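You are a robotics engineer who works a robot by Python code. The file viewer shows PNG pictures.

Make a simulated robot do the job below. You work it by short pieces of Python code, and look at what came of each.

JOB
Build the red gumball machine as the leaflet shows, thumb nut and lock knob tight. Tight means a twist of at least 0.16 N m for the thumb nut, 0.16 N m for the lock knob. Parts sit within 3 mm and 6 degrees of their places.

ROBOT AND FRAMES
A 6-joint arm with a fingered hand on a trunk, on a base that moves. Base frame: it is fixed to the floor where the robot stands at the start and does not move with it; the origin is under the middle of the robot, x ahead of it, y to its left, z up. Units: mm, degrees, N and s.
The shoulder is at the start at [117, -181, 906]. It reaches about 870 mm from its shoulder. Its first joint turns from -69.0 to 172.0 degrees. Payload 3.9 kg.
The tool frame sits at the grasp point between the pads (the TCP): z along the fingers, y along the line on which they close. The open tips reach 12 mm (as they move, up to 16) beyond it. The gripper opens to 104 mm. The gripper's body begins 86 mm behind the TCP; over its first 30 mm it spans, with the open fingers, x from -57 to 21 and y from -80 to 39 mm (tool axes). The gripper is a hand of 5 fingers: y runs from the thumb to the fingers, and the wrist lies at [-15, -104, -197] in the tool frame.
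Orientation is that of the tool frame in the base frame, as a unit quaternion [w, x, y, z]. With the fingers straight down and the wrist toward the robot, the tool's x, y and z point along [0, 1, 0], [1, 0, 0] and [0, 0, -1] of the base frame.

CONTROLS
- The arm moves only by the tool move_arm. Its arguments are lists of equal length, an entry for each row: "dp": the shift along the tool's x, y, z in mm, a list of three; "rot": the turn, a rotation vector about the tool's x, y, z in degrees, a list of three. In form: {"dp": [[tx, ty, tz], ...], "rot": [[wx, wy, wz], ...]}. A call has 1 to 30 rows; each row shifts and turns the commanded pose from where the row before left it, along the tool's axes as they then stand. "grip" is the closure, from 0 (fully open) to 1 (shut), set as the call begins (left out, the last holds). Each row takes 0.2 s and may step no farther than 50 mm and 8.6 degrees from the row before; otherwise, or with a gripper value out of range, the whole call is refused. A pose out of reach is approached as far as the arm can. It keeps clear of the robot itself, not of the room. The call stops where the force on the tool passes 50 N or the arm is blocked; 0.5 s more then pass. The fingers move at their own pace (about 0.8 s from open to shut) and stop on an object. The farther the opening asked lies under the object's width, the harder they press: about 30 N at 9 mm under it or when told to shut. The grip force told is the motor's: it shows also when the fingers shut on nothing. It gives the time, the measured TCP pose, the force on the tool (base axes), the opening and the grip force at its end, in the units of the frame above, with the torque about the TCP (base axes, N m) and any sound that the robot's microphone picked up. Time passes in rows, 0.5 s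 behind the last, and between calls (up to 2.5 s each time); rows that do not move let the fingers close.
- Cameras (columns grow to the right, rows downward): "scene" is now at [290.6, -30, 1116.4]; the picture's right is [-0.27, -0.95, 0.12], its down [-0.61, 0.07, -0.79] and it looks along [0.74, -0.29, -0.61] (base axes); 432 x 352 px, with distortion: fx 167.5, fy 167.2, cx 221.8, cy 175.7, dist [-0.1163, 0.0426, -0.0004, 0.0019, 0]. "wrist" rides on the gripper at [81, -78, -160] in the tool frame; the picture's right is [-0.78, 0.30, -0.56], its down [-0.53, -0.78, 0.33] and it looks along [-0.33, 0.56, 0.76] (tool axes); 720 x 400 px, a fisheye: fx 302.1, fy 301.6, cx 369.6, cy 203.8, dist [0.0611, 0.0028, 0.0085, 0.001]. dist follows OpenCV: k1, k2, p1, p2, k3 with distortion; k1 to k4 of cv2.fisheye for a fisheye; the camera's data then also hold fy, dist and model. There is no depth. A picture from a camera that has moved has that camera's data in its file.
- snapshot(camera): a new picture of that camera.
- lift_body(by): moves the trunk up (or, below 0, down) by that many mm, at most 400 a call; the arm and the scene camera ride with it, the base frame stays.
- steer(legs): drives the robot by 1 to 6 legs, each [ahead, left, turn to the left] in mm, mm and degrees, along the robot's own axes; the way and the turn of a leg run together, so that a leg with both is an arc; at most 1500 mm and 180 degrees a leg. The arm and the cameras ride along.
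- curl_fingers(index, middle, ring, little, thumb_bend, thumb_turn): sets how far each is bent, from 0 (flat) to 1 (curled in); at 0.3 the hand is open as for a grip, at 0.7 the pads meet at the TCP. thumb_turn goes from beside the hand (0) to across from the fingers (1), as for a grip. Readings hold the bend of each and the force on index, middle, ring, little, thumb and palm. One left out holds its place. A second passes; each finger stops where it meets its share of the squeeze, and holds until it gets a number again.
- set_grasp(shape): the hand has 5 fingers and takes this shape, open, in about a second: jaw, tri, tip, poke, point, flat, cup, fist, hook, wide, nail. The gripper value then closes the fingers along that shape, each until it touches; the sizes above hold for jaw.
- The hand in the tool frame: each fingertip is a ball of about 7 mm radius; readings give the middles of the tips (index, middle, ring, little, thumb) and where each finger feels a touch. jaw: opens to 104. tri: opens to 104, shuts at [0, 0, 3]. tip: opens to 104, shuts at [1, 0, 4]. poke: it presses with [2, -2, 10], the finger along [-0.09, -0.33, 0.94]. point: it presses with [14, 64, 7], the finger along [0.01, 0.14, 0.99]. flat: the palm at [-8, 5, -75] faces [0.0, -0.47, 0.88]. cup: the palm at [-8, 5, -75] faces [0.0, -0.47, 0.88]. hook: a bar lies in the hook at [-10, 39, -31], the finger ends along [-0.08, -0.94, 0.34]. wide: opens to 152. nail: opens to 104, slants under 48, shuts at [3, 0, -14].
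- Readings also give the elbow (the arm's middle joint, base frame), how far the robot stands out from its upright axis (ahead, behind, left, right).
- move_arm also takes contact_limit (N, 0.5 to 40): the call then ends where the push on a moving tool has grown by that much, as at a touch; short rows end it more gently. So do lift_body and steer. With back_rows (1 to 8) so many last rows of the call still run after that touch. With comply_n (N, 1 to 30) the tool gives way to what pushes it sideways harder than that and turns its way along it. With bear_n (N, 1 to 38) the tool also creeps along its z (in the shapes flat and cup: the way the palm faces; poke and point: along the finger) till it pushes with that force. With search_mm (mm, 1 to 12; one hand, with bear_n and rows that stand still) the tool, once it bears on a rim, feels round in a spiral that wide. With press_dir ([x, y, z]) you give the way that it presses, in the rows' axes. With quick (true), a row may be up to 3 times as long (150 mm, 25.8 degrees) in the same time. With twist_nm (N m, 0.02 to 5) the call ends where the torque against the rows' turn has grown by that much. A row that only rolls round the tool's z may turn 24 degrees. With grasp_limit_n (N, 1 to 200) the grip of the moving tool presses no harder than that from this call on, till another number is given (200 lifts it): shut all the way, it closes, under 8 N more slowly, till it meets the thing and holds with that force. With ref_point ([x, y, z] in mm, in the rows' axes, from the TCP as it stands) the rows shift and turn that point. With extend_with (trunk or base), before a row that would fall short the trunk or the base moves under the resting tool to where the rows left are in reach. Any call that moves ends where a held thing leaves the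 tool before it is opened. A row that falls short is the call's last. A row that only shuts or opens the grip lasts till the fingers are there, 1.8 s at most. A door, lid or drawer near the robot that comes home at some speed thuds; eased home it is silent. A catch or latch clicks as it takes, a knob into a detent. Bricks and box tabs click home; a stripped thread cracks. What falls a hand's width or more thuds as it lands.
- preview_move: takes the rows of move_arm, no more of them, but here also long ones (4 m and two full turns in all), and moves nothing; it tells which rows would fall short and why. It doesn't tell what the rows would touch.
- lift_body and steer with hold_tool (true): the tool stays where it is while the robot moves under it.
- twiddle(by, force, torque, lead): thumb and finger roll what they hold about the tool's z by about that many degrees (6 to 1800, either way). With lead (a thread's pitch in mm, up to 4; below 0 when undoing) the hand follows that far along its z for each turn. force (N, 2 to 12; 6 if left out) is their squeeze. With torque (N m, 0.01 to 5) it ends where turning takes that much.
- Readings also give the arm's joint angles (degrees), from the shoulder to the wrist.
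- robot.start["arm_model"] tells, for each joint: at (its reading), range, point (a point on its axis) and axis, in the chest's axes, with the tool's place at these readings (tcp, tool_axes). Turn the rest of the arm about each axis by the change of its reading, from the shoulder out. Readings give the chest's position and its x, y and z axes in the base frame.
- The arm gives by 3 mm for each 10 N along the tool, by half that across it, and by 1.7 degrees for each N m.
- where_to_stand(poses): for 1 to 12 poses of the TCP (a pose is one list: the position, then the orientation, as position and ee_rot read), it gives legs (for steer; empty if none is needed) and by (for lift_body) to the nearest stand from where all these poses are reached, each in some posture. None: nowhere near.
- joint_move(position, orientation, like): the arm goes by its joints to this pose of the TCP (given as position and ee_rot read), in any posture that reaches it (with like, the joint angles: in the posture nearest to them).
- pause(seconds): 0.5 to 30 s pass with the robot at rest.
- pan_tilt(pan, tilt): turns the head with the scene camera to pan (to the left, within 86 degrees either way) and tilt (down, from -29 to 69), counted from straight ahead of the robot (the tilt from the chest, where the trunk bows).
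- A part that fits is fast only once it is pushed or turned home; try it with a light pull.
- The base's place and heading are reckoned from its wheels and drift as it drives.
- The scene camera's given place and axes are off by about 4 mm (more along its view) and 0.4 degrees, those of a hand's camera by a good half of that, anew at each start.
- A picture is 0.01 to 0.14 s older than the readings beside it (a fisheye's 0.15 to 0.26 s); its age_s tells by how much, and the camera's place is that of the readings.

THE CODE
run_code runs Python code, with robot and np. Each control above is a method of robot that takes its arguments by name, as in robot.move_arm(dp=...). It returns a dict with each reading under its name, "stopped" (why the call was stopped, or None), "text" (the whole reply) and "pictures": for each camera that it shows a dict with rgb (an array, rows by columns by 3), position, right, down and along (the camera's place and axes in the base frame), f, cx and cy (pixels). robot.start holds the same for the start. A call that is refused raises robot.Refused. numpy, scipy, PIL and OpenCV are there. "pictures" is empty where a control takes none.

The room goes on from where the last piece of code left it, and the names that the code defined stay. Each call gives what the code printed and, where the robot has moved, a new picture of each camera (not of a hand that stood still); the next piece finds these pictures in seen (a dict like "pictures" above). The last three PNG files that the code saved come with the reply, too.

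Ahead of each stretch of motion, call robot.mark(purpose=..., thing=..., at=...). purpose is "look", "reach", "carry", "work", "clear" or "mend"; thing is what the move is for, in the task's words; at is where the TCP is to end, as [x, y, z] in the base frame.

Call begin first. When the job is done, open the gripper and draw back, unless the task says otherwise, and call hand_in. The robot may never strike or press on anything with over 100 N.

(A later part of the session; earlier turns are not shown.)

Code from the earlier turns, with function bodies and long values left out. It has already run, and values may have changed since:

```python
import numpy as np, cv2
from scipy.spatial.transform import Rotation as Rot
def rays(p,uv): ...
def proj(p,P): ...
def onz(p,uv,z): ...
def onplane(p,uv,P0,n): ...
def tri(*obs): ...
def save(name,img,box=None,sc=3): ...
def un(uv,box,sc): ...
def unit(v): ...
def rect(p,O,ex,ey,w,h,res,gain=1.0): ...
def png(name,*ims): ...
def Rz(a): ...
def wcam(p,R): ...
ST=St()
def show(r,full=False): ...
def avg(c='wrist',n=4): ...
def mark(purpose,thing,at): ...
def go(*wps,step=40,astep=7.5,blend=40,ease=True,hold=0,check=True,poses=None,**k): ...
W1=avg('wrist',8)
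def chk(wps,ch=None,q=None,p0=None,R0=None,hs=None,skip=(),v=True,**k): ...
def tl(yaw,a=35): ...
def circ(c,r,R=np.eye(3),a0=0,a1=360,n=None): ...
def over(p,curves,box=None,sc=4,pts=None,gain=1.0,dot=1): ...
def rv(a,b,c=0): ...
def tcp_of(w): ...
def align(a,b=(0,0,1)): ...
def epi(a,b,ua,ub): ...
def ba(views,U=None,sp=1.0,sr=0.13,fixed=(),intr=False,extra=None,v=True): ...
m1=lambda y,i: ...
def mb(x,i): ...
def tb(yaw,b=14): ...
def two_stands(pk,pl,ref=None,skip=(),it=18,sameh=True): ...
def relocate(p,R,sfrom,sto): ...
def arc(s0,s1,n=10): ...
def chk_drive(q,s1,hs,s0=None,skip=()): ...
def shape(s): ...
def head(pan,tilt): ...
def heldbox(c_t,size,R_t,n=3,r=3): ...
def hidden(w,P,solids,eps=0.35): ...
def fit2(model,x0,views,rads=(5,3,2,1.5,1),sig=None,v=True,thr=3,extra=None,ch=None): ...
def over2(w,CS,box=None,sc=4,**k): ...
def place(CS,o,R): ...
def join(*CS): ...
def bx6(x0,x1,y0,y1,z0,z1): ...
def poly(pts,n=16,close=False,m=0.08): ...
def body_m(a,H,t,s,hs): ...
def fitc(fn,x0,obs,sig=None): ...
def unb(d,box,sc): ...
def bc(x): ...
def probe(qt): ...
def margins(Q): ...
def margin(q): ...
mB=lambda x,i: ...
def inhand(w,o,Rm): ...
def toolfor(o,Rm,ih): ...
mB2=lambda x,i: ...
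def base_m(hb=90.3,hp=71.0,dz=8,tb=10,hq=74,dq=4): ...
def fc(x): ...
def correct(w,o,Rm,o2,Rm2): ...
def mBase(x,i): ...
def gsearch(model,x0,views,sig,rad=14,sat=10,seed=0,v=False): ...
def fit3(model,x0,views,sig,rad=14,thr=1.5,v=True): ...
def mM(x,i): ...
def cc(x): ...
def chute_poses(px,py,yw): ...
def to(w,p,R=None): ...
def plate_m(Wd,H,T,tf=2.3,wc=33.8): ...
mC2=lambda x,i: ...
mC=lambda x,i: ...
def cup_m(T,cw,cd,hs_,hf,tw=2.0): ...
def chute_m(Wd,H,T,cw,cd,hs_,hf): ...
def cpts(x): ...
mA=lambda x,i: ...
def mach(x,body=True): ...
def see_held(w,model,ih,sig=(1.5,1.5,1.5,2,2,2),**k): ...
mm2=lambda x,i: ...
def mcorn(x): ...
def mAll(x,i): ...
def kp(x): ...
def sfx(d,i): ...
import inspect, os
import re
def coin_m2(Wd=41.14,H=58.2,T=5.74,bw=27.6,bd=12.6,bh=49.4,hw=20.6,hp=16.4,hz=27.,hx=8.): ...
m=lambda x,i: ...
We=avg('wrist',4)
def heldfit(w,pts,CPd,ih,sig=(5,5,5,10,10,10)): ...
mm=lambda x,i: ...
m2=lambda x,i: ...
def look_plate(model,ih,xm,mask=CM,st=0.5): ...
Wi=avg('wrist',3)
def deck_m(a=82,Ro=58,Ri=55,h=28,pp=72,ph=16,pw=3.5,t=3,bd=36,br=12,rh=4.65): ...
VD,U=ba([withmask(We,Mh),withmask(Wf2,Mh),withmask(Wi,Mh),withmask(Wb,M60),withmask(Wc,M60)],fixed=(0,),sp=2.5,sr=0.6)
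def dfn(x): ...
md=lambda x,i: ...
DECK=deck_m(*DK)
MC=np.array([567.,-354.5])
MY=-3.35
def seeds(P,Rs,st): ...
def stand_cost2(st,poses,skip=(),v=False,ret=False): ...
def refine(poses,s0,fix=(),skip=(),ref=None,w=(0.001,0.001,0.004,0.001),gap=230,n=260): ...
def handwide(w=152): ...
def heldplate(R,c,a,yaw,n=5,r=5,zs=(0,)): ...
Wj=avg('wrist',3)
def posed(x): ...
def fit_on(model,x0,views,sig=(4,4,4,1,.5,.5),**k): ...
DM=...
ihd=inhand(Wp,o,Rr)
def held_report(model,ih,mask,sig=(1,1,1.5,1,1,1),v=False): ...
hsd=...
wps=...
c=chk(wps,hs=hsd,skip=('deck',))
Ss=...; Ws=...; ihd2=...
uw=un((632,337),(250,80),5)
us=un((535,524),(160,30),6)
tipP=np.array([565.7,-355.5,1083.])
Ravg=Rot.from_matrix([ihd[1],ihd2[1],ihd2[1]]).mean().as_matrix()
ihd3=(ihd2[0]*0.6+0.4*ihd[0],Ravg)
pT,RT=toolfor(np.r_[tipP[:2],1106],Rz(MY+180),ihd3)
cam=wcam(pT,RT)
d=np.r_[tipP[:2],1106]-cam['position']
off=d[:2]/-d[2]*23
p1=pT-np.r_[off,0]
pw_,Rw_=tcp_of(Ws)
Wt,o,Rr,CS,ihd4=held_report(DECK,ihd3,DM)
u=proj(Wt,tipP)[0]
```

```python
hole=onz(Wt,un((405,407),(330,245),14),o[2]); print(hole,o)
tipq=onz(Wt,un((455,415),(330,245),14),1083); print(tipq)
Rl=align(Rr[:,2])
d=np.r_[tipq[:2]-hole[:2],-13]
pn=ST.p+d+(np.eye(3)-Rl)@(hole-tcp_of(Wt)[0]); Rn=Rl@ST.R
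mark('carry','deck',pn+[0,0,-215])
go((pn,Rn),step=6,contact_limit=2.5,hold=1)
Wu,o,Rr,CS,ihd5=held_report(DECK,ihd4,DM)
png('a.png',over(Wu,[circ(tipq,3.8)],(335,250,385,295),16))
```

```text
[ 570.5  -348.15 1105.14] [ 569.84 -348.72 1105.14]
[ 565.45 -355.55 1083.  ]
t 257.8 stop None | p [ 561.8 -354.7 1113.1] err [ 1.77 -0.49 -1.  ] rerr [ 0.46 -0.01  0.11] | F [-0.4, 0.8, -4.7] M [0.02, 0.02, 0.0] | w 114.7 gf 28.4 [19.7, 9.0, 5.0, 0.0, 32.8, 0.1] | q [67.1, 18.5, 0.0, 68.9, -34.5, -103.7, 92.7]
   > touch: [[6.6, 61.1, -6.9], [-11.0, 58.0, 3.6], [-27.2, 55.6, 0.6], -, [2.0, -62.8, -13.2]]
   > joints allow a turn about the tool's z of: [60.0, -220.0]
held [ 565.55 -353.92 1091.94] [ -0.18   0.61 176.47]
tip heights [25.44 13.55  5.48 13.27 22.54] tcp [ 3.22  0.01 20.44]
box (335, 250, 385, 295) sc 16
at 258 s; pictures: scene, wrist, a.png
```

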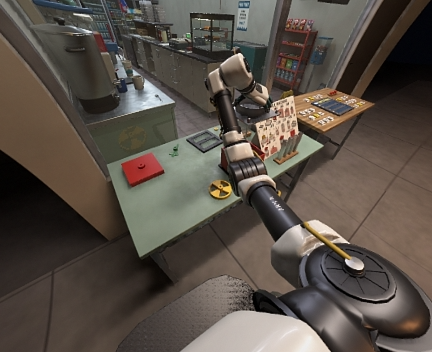

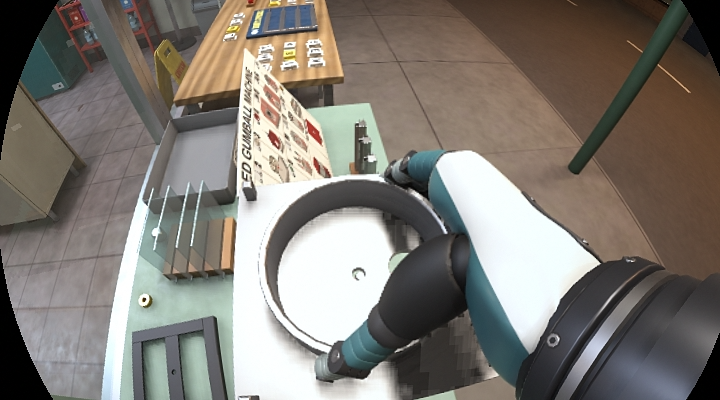

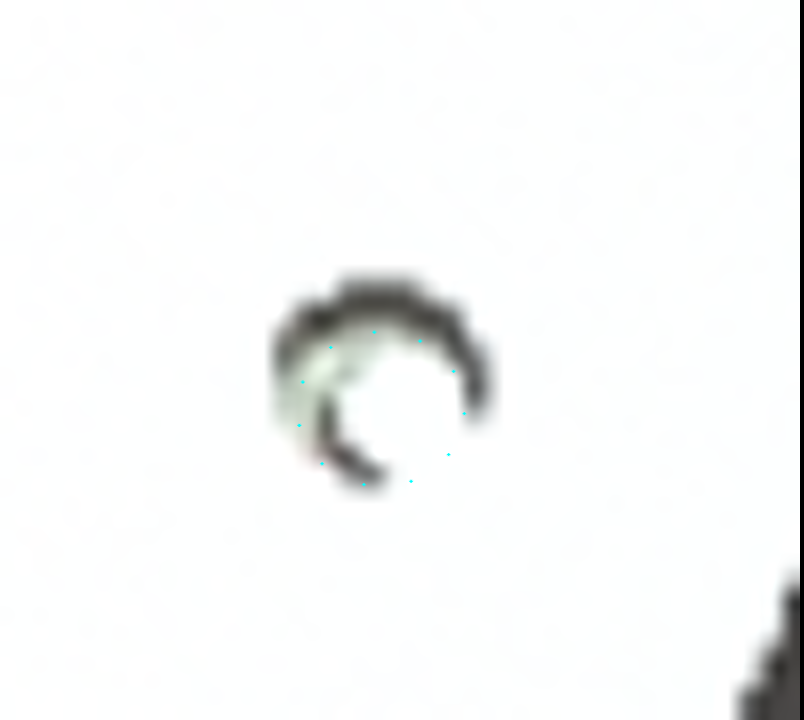

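```python
hole=onz(Wu,un((381,381),(335,250),16),o[2]); tq=onz(Wu,un((396,422),(335,250),16),1083); print(hole,tq)
d=np.r_[tq[:2]-hole[:2],0]; Rk=ST.R.copy(); p0=ST.p.copy()
r=go((p0+d+[0,0,-1],Rk),(p0+d+[0,0,-22],Rk),step=3,blend=0,ease=False,contact_limit=2.5)
Wv=avg('wrist',3); save('a.png',Wv,(310,220,410,310),8)
```

```text
[ 566.   -353.32 1091.94] [ 564.92 -354.73 1083.  ]
t 260.4 stop None | p [ 561.3 -355.7 1092. ] err [ 2.35 -0.08 -0.1 ] rerr [ 0.46 -0.01  0.11] | F [0.8, 0.6, -5.0] M [0.03, 0.02, -0.01] | w 114.7 gf 28.5 [19.3, 9.0, 4.3, 0.0, 32.5, 0.0] | q [64.0, 19.0, 0.0, 70.2, -33.3, -102.8, 94.4]
   > touch: [[6.6, 60.8, -7.1], [-11.3, 57.6, 3.1], [-26.6, 55.7, 1.5], -, [0.9, -62.6, -14.1]]
   > joints allow a turn about the tool's z of: [70.0, -220.0]
at 260 s; pictures: scene, wrist, a.png
```

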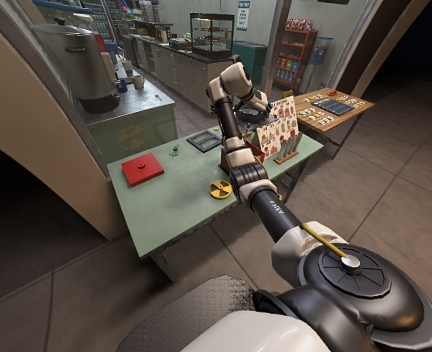

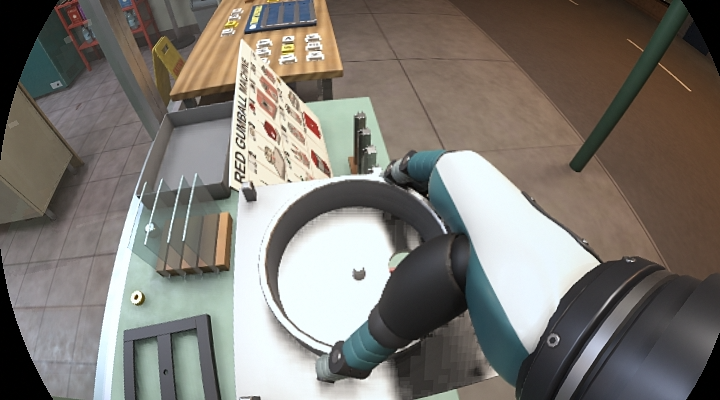

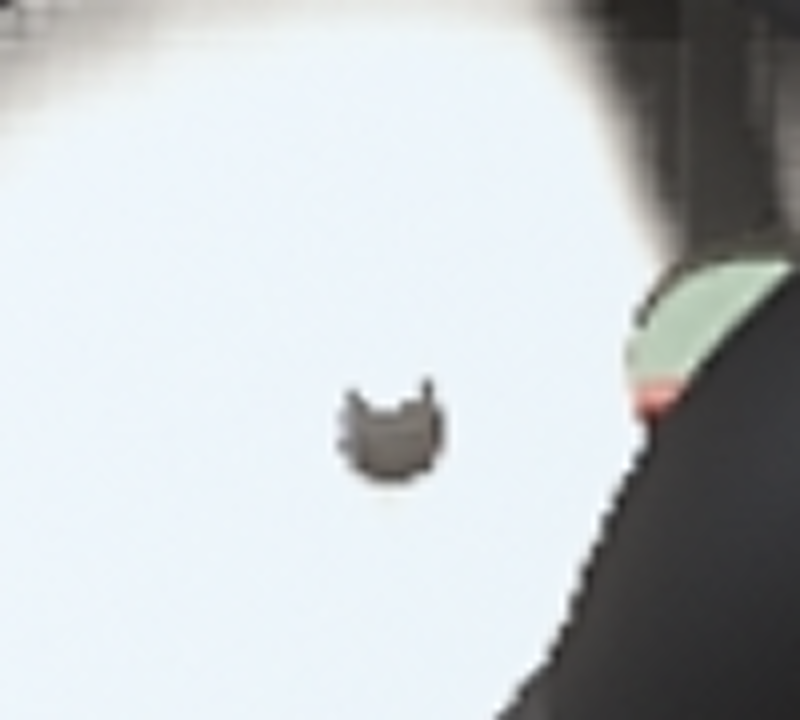

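```python
Rk=ST.R.copy(); p0=ST.p.copy()
mark('carry','deck',p0+[0,0,-195])
r=go((p0+[0,0,-170],Rk),step=12,comply_n=1.5,contact_limit=6)
Ww,o,Rr,CS,ihd6=held_report(DECK,ihd5,DM)
Sw=avg('scene',4); save('b.png',Sw,(190,90,320,210),7)
```

```text
t 263.1 stop stopped in row 6: the force on the tool changed by as much as was asked; the commanded pose now lies on the row's line, as far along as the tool got | p [ 560.8 -354.2 1048.8] err [  1.85   1.42 126.7 ] rerr [ 0.47 -0.12  0.01] | F [0.2, 1.9, -1.6] M [0.05, 0.02, 0.0] | w 115.2 gf 27.7 [16.8, 7.6, 2.9, 0.0, 28.5, 0.1] | q [58.3, 19.3, 0.0, 72.1, -31.6, -100.7, 97.9]
   > touch: [[7.1, 61.5, -7.3], [-11.0, 59.3, 2.4], [-26.7, 58.5, 1.6], -, [3.0, -61.7, -14.4]]
   > joints allow a turn about the tool's z of: [80.0, -240.0]
   > stopped in row 6: the force on the tool changed by as much as was asked; the commanded pose now lies on the row's line, as far along as the tool got
held [ 565.29 -355.53 1027.27] [ -0.08  -0.28 175.86]
tip heights [25.43 13.42  4.95 11.99 23.91] tcp [ 4.42 -1.18 20.51]
at 263 s; pictures: scene, wrist, b.png
```

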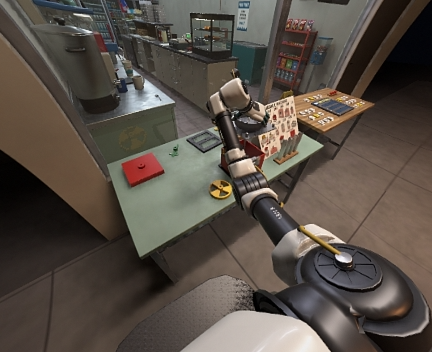

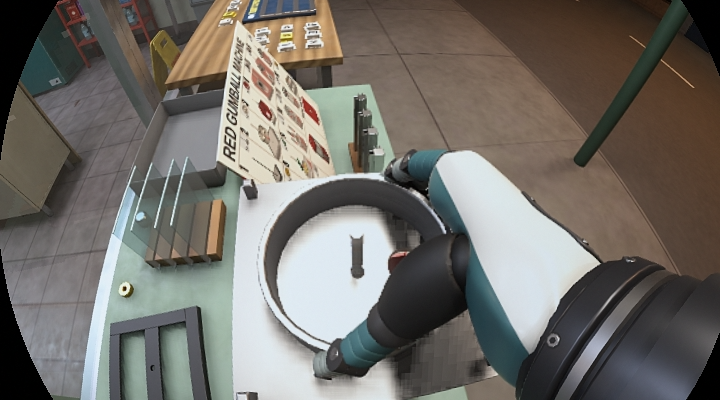

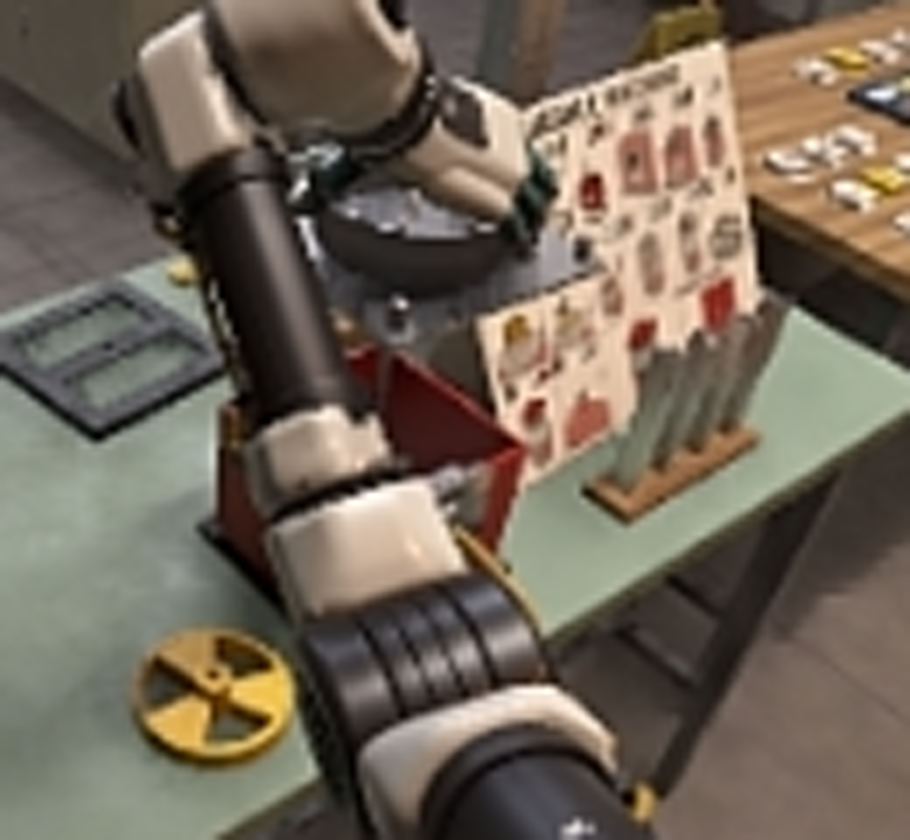

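```python
show(robot.pause(seconds=0.6))
Ww=avg('wrist',4)
png('a.png',over(Ww,[circ(o,4.65),circ(o,3.8)],(330,220,390,295),12),over(Ww,[circ(o,61.8,Rr),circ(o+[0,0,32],61.8,Rr)],(240,150,470,400),3))
```

```text
t 263.7 stop None | p [ 560.6 -354.  1048.8] err [-0.2  0.2  0. ] rerr [ 0.11 -0.03  0.03] | F [0.6, 1.5, -1.6] M [0.05, 0.0, 0.01] | w 115.2 gf 27.5 [16.7, 7.6, 2.5, 0.0, 28.2, 0.1] | q [58.2, 19.2, 0.0, 72.3, -31.6, -100.8, 97.9]
   > mean force: [0.35, 1.45, -1.59]
   > touch: [[6.6, 61.8, -6.9], [-11.6, 58.8, 2.2], [-26.8, 56.9, 0.8], -, [2.7, -61.5, -14.4]]
box (330, 220, 390, 295) sc 12
box (240, 150, 470, 400) sc 3
at 264 s; pictures: scene, wrist, a.png
```

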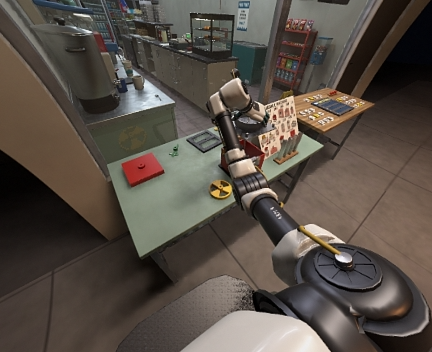

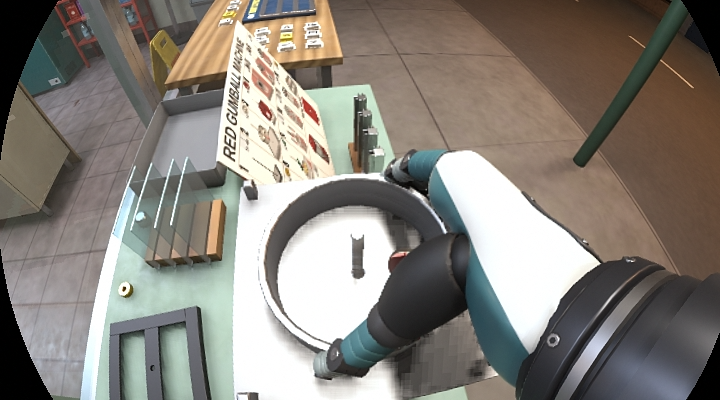

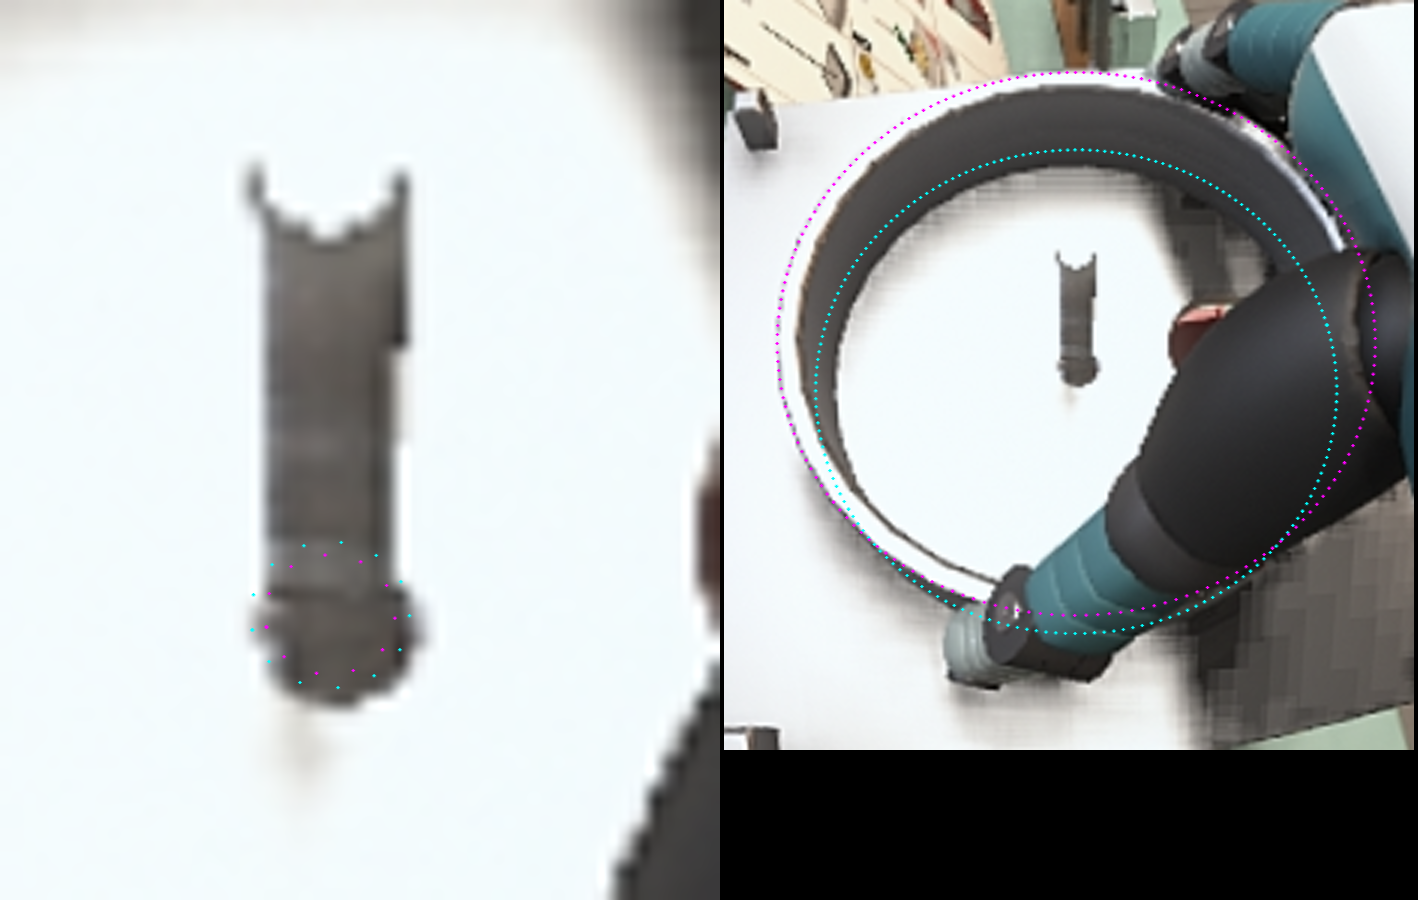

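```python
p0=ST.p.copy(); Rk=ST.R.copy()
r=go(poses=[(p0+np.array(d),Rk) for d in[(0.2,0.5,1),(0.4,1.3,1),(0.4,1.3,-1),(0.4,1.3,-3),(0.4,1.3,-6),(0.4,1.3,-10),(0.4,1.3,-14)]],contact_limit=5)
```

```text
t 265.5 stop None | p [ 560.4 -353.  1034.8] err [-0.8 -0.1  0. ] rerr [-0.03  0.01  0.11] | F [0.3, 0.0, -5.5] M [-0.01, 0.05, -0.06] | w 115.0 gf 27.9 [17.7, 8.1, 3.1, 0.0, 28.4, 0.1] | q [56.4, 19.0, 0.0, 72.5, -31.5, -99.8, 99.2]
   > touch: [[7.0, 62.8, -6.4], [-11.0, 60.1, 2.4], [-27.3, 56.4, 1.1], -, [1.9, -62.4, -13.1]]
   > joints allow a turn about the tool's z of: [80.0, -260.0]
at 266 s; pictures: scene, wrist
```

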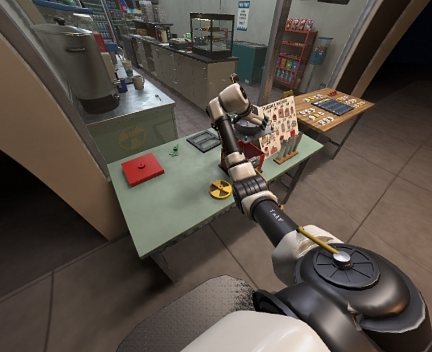

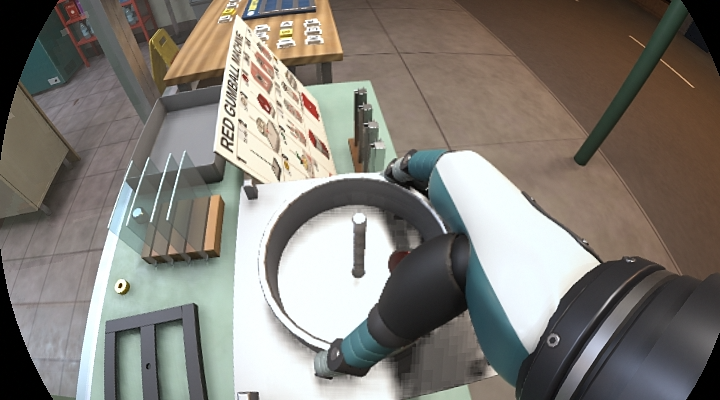

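```python
p0=ST.p.copy(); Rk=ST.R.copy()
r=go((p0+[0,0,-117],Rz(0.7)@Rk),step=12,comply_n=1.5,contact_limit=6)
Wx,o,Rr,CS,ihd6=held_report(DECK,ihd6,DM)
Sw=avg('scene',4); save('b.png',Sw,(190,90,320,210),7)
```

```text
t 270.7 stop None | p [ 559.7 -353.6  916. ] err [-1.5 -0.7 -1.8] rerr [ 0.04 -0.2  -0.17] | F [1.4, 0.2, -4.9] M [0.01, 0.01, 0.02] | w 115.0 gf 27.5 [17.1, 7.8, 3.0, 0.0, 28.4, 0.0] | q [44.5, 18.5, 0.0, 70.0, -29.7, -89.5, 109.2]
   > touch: [[7.0, 62.1, -6.6], [-10.8, 59.2, 1.6], [-26.9, 57.7, 0.3], -, [1.9, -61.6, -13.0]]
   > joints allow a turn about the tool's z of: [70.0, -260.0]
held [ 564.34 -355.27  895.56] [  0.19  -0.82 176.34]
tip heights [25.65 13.54  4.38 11.84 24.12] tcp [ 4.16 -1.26 21.16]
at 271 s; pictures: scene, wrist, b.png
```

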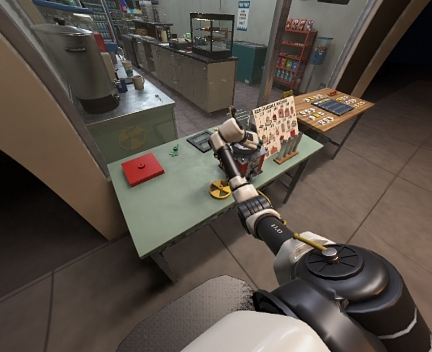

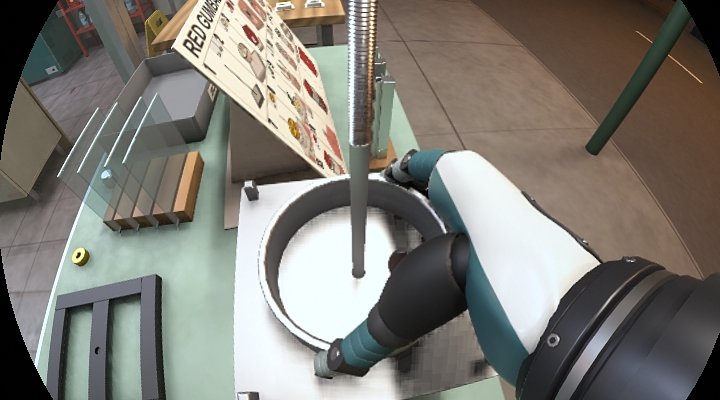

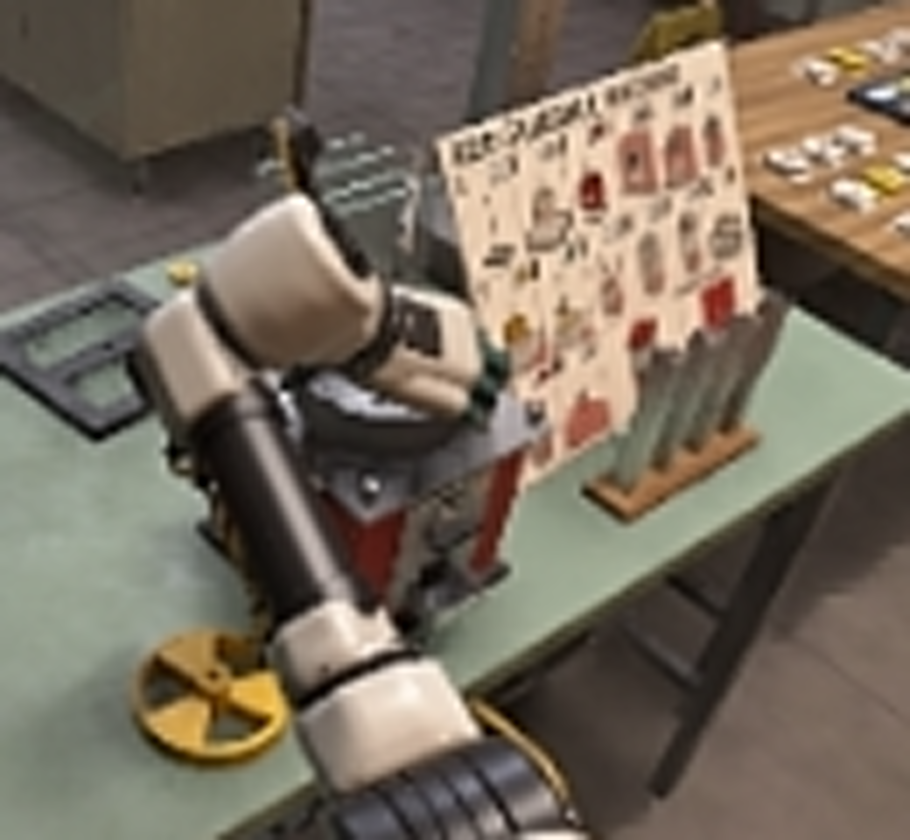

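```python
p0=ST.p.copy(); Rk=ST.R.copy()
r=go((p0+[1,0,-28],Rz(0.3)@Rk),step=3.5,ease=False,contact_limit=6)
Wy,o,Rr,CS,ihd7=held_report(DECK,ihd6,DM)
Sw=avg('scene',4); save('b.png',Sw,(205,115,295,195),10)
```

```text
t 272.5 stop stopped in row 7: the force on the tool changed by as much as was asked; the commanded pose now lies on the row's line, as far along as the tool got | p [ 559.7 -354.4  903.3] err [-1.  -0.8 15.3] rerr [-0.09  0.32  0.27] | F [-1.4, 2.6, -3.0] M [-0.05, 0.09, -0.04] | w 115.2 gf 28.5 [16.8, 7.8, 3.0, 0.0, 28.6, 0.1] | q [43.6, 18.3, 0.0, 68.9, -29.6, -87.8, 110.0]
   > touch: [[6.4, 62.0, -6.9], [-9.7, 59.7, 2.1], [-26.6, 57.4, 0.6], -, [2.3, -61.0, -13.4]]
   > joints allow a turn about the tool's z of: [80.0, -260.0]
   > stopped in row 7: the force on the tool changed by as much as was asked; the commanded pose now lies on the row's line, as far along as the tool got
held [ 565.06 -353.17  881.94] [  0.16  -1.38 176.38]
tip heights [25.27 13.09  5.18 11.16 24.2 ] tcp [ 4.75 -1.48 20.99]
at 273 s; pictures: scene, wrist, b.png
```

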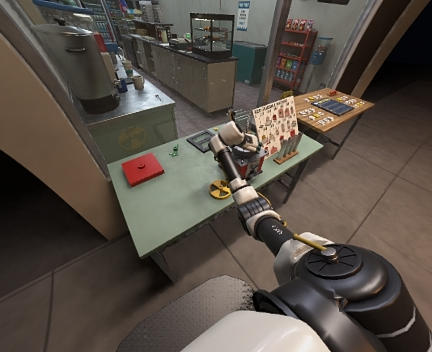

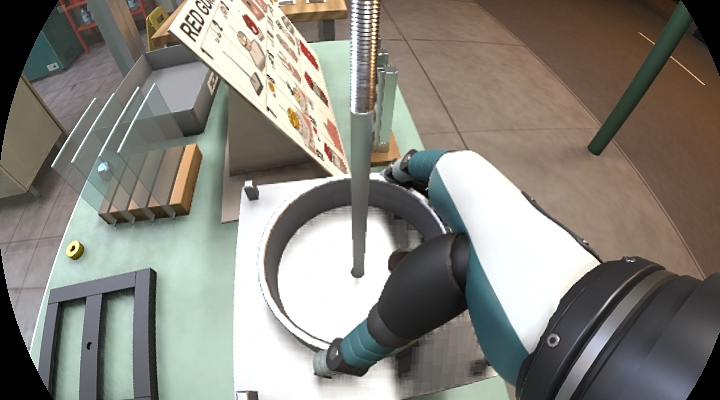

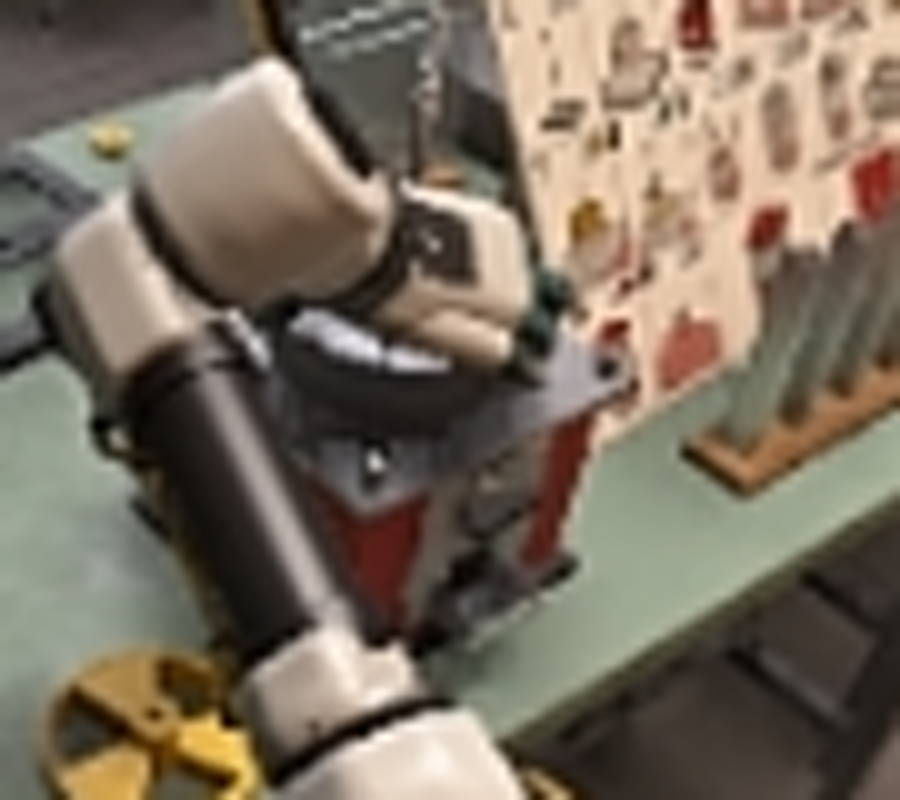

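```python
png('a.png',cv2.resize(We['rgb'][55:150,455:585],None,fx=7,fy=7,interpolation=cv2.INTER_CUBIC),cv2.resize(Wy['rgb'][80:150,330:400],None,fx=8,fy=8,interpolation=cv2.INTER_CUBIC))
png('b.png',cv2.resize(Wi['rgb'][55:135,620:720],None,fx=7,fy=7,interpolation=cv2.INTER_CUBIC),cv2.resize(Wj['rgb'][60:140,500:620],None,fx=7,fy=7,interpolation=cv2.INTER_CUBIC))
```

```text
at 273 s; pictures: a.png, b.png
```

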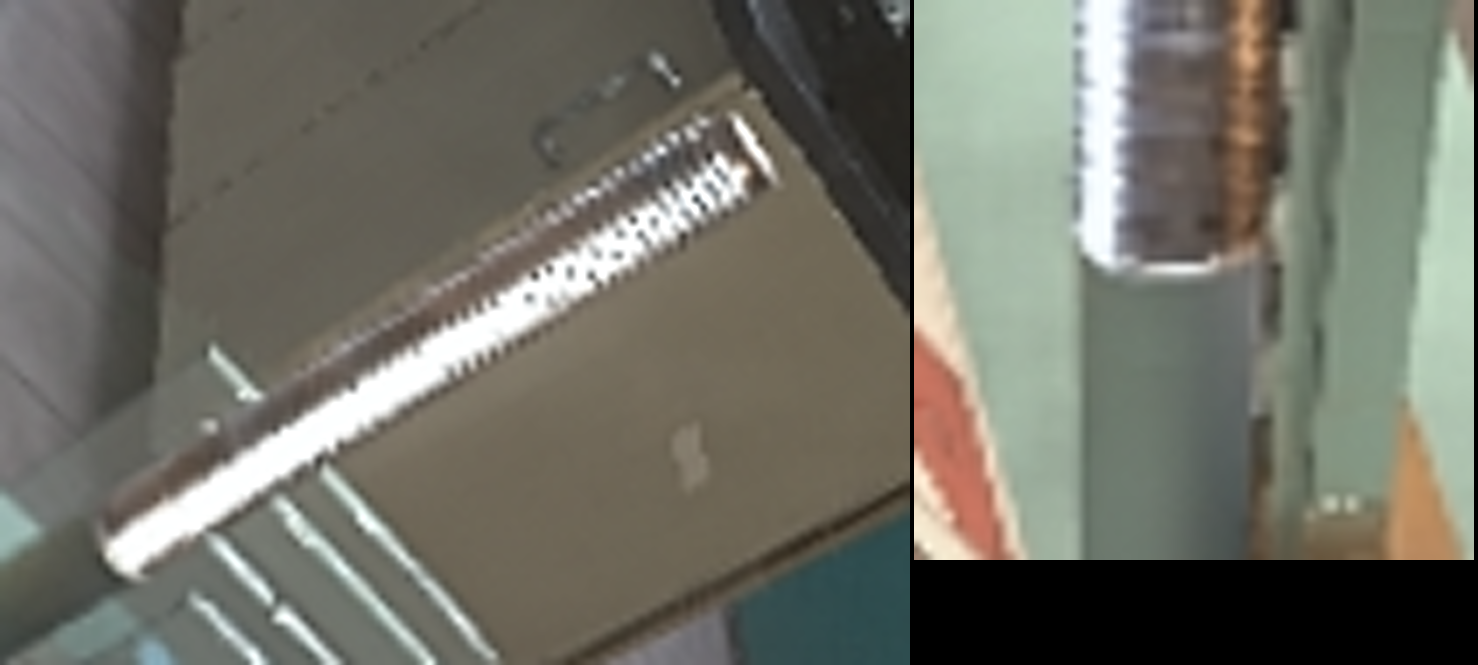

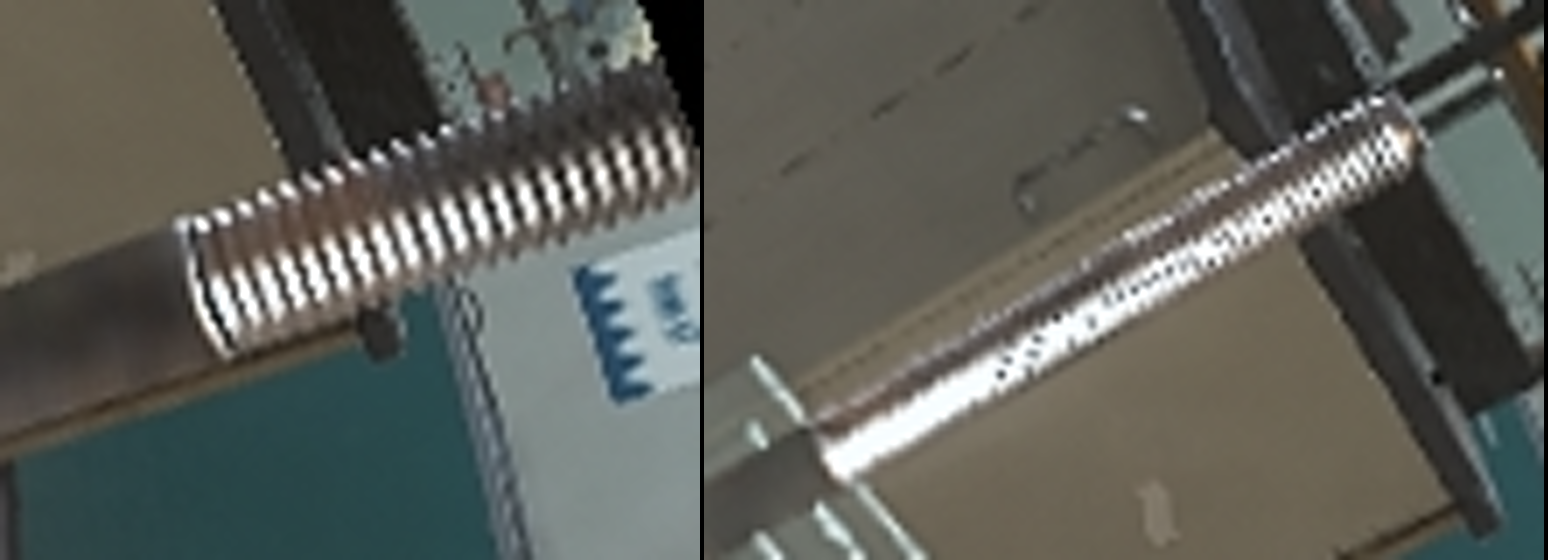

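```python
def onaxis(w,u,c,ax=(0,0,1)):
    d=rays(w,u)[0]; ax=np.asarray(ax,float); A=np.c_[ax,-d]; s=np.linalg.lstsq(A,w['position']-np.asarray(c),rcond=None)[0]
    return s[0],np.linalg.norm(A@s-(w['position']-c))
xe=fit3(lambda x,i:mach(x),[567.7,-354.6,752.5,-3.3,0,0],[VD[0],VD[1],VD[2]],sig=[1.5,1.5,1.5,.3,.3,.3],rad=6)
ax=rv(xe[4],xe[5])[:,2]
ue=un((120,548),(455,55),7); ui=un((208,290),(620,55),7); ut=un((750,152),(455,55),7)
print('thread end',onaxis(VD[0],ue,xe[:3],ax),onaxis(VD[2],ui,xe[:3],ax),'tip',onaxis(VD[0],ut,xe[:3],ax),'tri',tri((VD[0],ue),(VD[2],ui)))
uy=un((254,238),(330,80),8); print('over deck',onaxis(Wy,uy,o),onaxis(Wy,uy,o,Rr[:,2]))
```

```text
x [ 567.25 -354.47  752.89   -3.33    0.04    0.19] 
 sd [0.18 0.1  0.23 0.05 0.06 0.07] n [155, 135, 142] mad [0.21, 0.21, 0.22]
thread end (np.float64(265.3105896007318), np.float64(1.089251237315486)) (np.float64(264.9910957638986), np.float64(0.04884148100426627)) tip (np.float64(329.1182306857574), np.float64(0.7121463405904274)) tri (array([ 569.34, -356.21, 1017.49]), [0.5, 0.5])
over deck (np.float64(136.850847565213), np.float64(0.6497184263622644)) (np.float64(137.42748007032085), np.float64(3.859740179749255))
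at 273 s; pictures: none, as the robot has not moved
```

```python
p0=ST.p.copy(); Rk=ST.R.copy()
r=go((p0+[-0.5,1,-8],Rk),step=1.5,ease=False,comply_n=1.0,contact_limit=9)
show(robot.pause(seconds=0.5))
Wy,o,Rr,CS,ihd7=held_report(DECK,ihd7,DM); save('a.png',Wy,(330,60,400,150),8)
```

```text
t 274.3 stop stopped in row 6: the force on the tool changed by as much as was asked; the commanded pose now lies on the row's line, as far along as the tool got | p [ 559.3 -354.1  902.8] err [ 0.1 -0.7  7.5] rerr [-0.25  0.18  0.14] | F [-0.2, 0.6, -0.7] M [-0.02, 0.08, 0.05] | w 115.3 gf 28.5 [17.3, 7.7, 2.9, 0.0, 28.6, 0.0] | q [43.4, 18.2, 0.0, 69.0, -29.9, -87.7, 109.9]
   > touch: [[6.8, 62.7, -8.3], [-10.0, 59.6, 1.7], [-27.1, 58.7, 1.9], -, [3.1, -61.9, -13.9]]
   > joints allow a turn about the tool's z of: [70.0, -260.0]
   > stopped in row 6: the force on the tool changed by as much as was asked; the commanded pose now lies on the row's line, as far along as the tool got
t 274.8 stop None | p [ 559.4 -354.1  902.8] err [0.1 0.  0. ] rerr [ 0.   -0.12 -0.1 ] | F [-0.2, 0.8, -0.8] M [-0.01, 0.05, 0.02] | w 115.3 gf 28.4 [17.3, 7.8, 2.8, 0.0, 28.8, 0.0] | q [43.4, 18.2, 0.0, 69.0, -29.9, -87.6, 110.0]
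   > mean force: [0.28, 1.08, -1.0]
   > touch: [[7.6, 62.1, -8.1], [-9.7, 60.1, 2.3], [-27.1, 59.5, 1.2], -, [3.7, -60.5, -12.7]]
held [ 565.84 -356.4   880.94] [  0.05  -1.04 176.44]
tip heights [26.1  13.92  6.   11.99 23.88] tcp [ 4.91 -1.88 21.04]
at 275 s; pictures: scene, wrist, a.png
```

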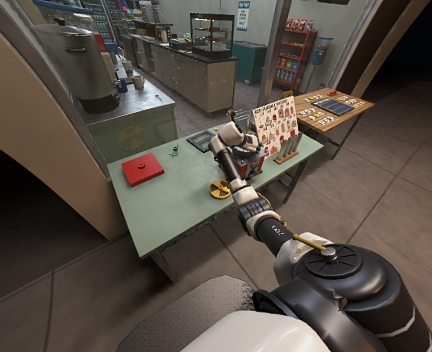

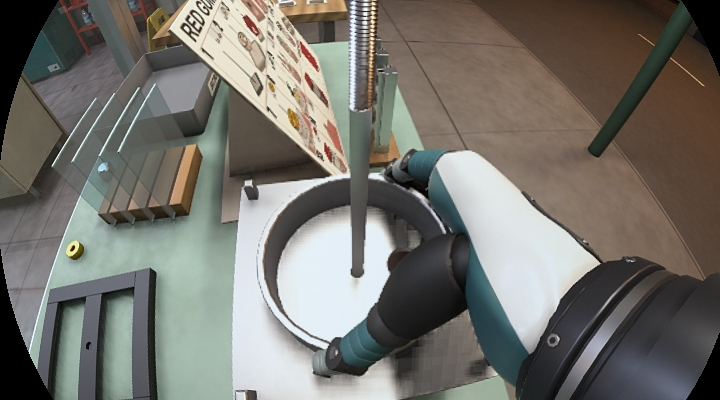

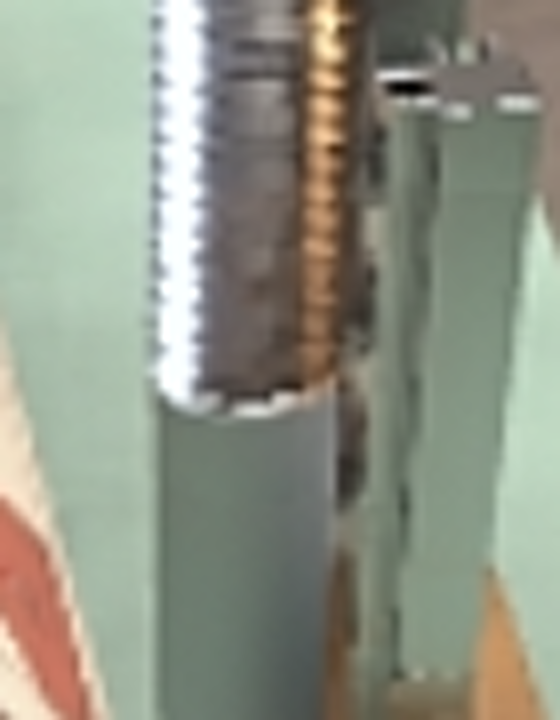

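```python
TL=np.array([688,-521,999.]);TR=np.array([703,-959,999.]);BL=np.array([534,-520,742.])
ex=unit(TR-TL); ey=unit(BL-TL); ctr=TL+ex*120+ey*170
L=[]
for k,v in list(globals().items()):
    if isinstance(v,dict) and 'rgb' in v and v.get('model')=='fisheye' and re.match(r'W\w+$',k):
        u=proj(v,[ctr,ctr+ex*10,ctr+ey*10])
        if 0<u[0,0]<720 and 0<u[0,1]<400: L.append((round(abs(np.cross(u[1]-u[0],u[2]-u[0]))**.5/10,2),k,u[0].round()))
print(sorted(L,key=lambda t:-t[0])[:12])
print([f for f in os.listdir('.') if f.endswith('.png')])
```

```text
[(np.float64(1.14), 'W1', array([214., 225.])), (np.float64(1.11), 'W2', array([136.,  21.])), (np.float64(0.78), 'W3', array([ 15., 134.])), (np.float64(0.61), 'W17', array([493., 119.])), (np.float64(0.58), 'W16', array([571.,  72.])), (np.float64(0.53), 'W37', array([594., 280.])), (np.float64(0.51), 'W29', array([559., 177.])), (np.float64(0.51), 'W33', array([520., 304.])), (np.float64(0.51), 'W34', array([524., 309.])), (np.float64(0.51), 'Wi', array([574., 281.])), (np.float64(0.5), 'W35', array([525., 300.])), (np.float64(0.5), 'W36', array([534., 294.]))]
['a.png', 'c.png', 's.png', 'w.png', 'b.png']
at 275 s; pictures: none, as the robot has not moved
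```

```python
im=rect(W1,TL+ex*-5+ey*105,ex,ey,235,205,7); png('a.png',im)
im=rect(W1,TL+ex*215+ey*20,ex,ey,235,205,7); png('b.png',im)
```

```text
at 275 s; pictures: a.png, b.png
```

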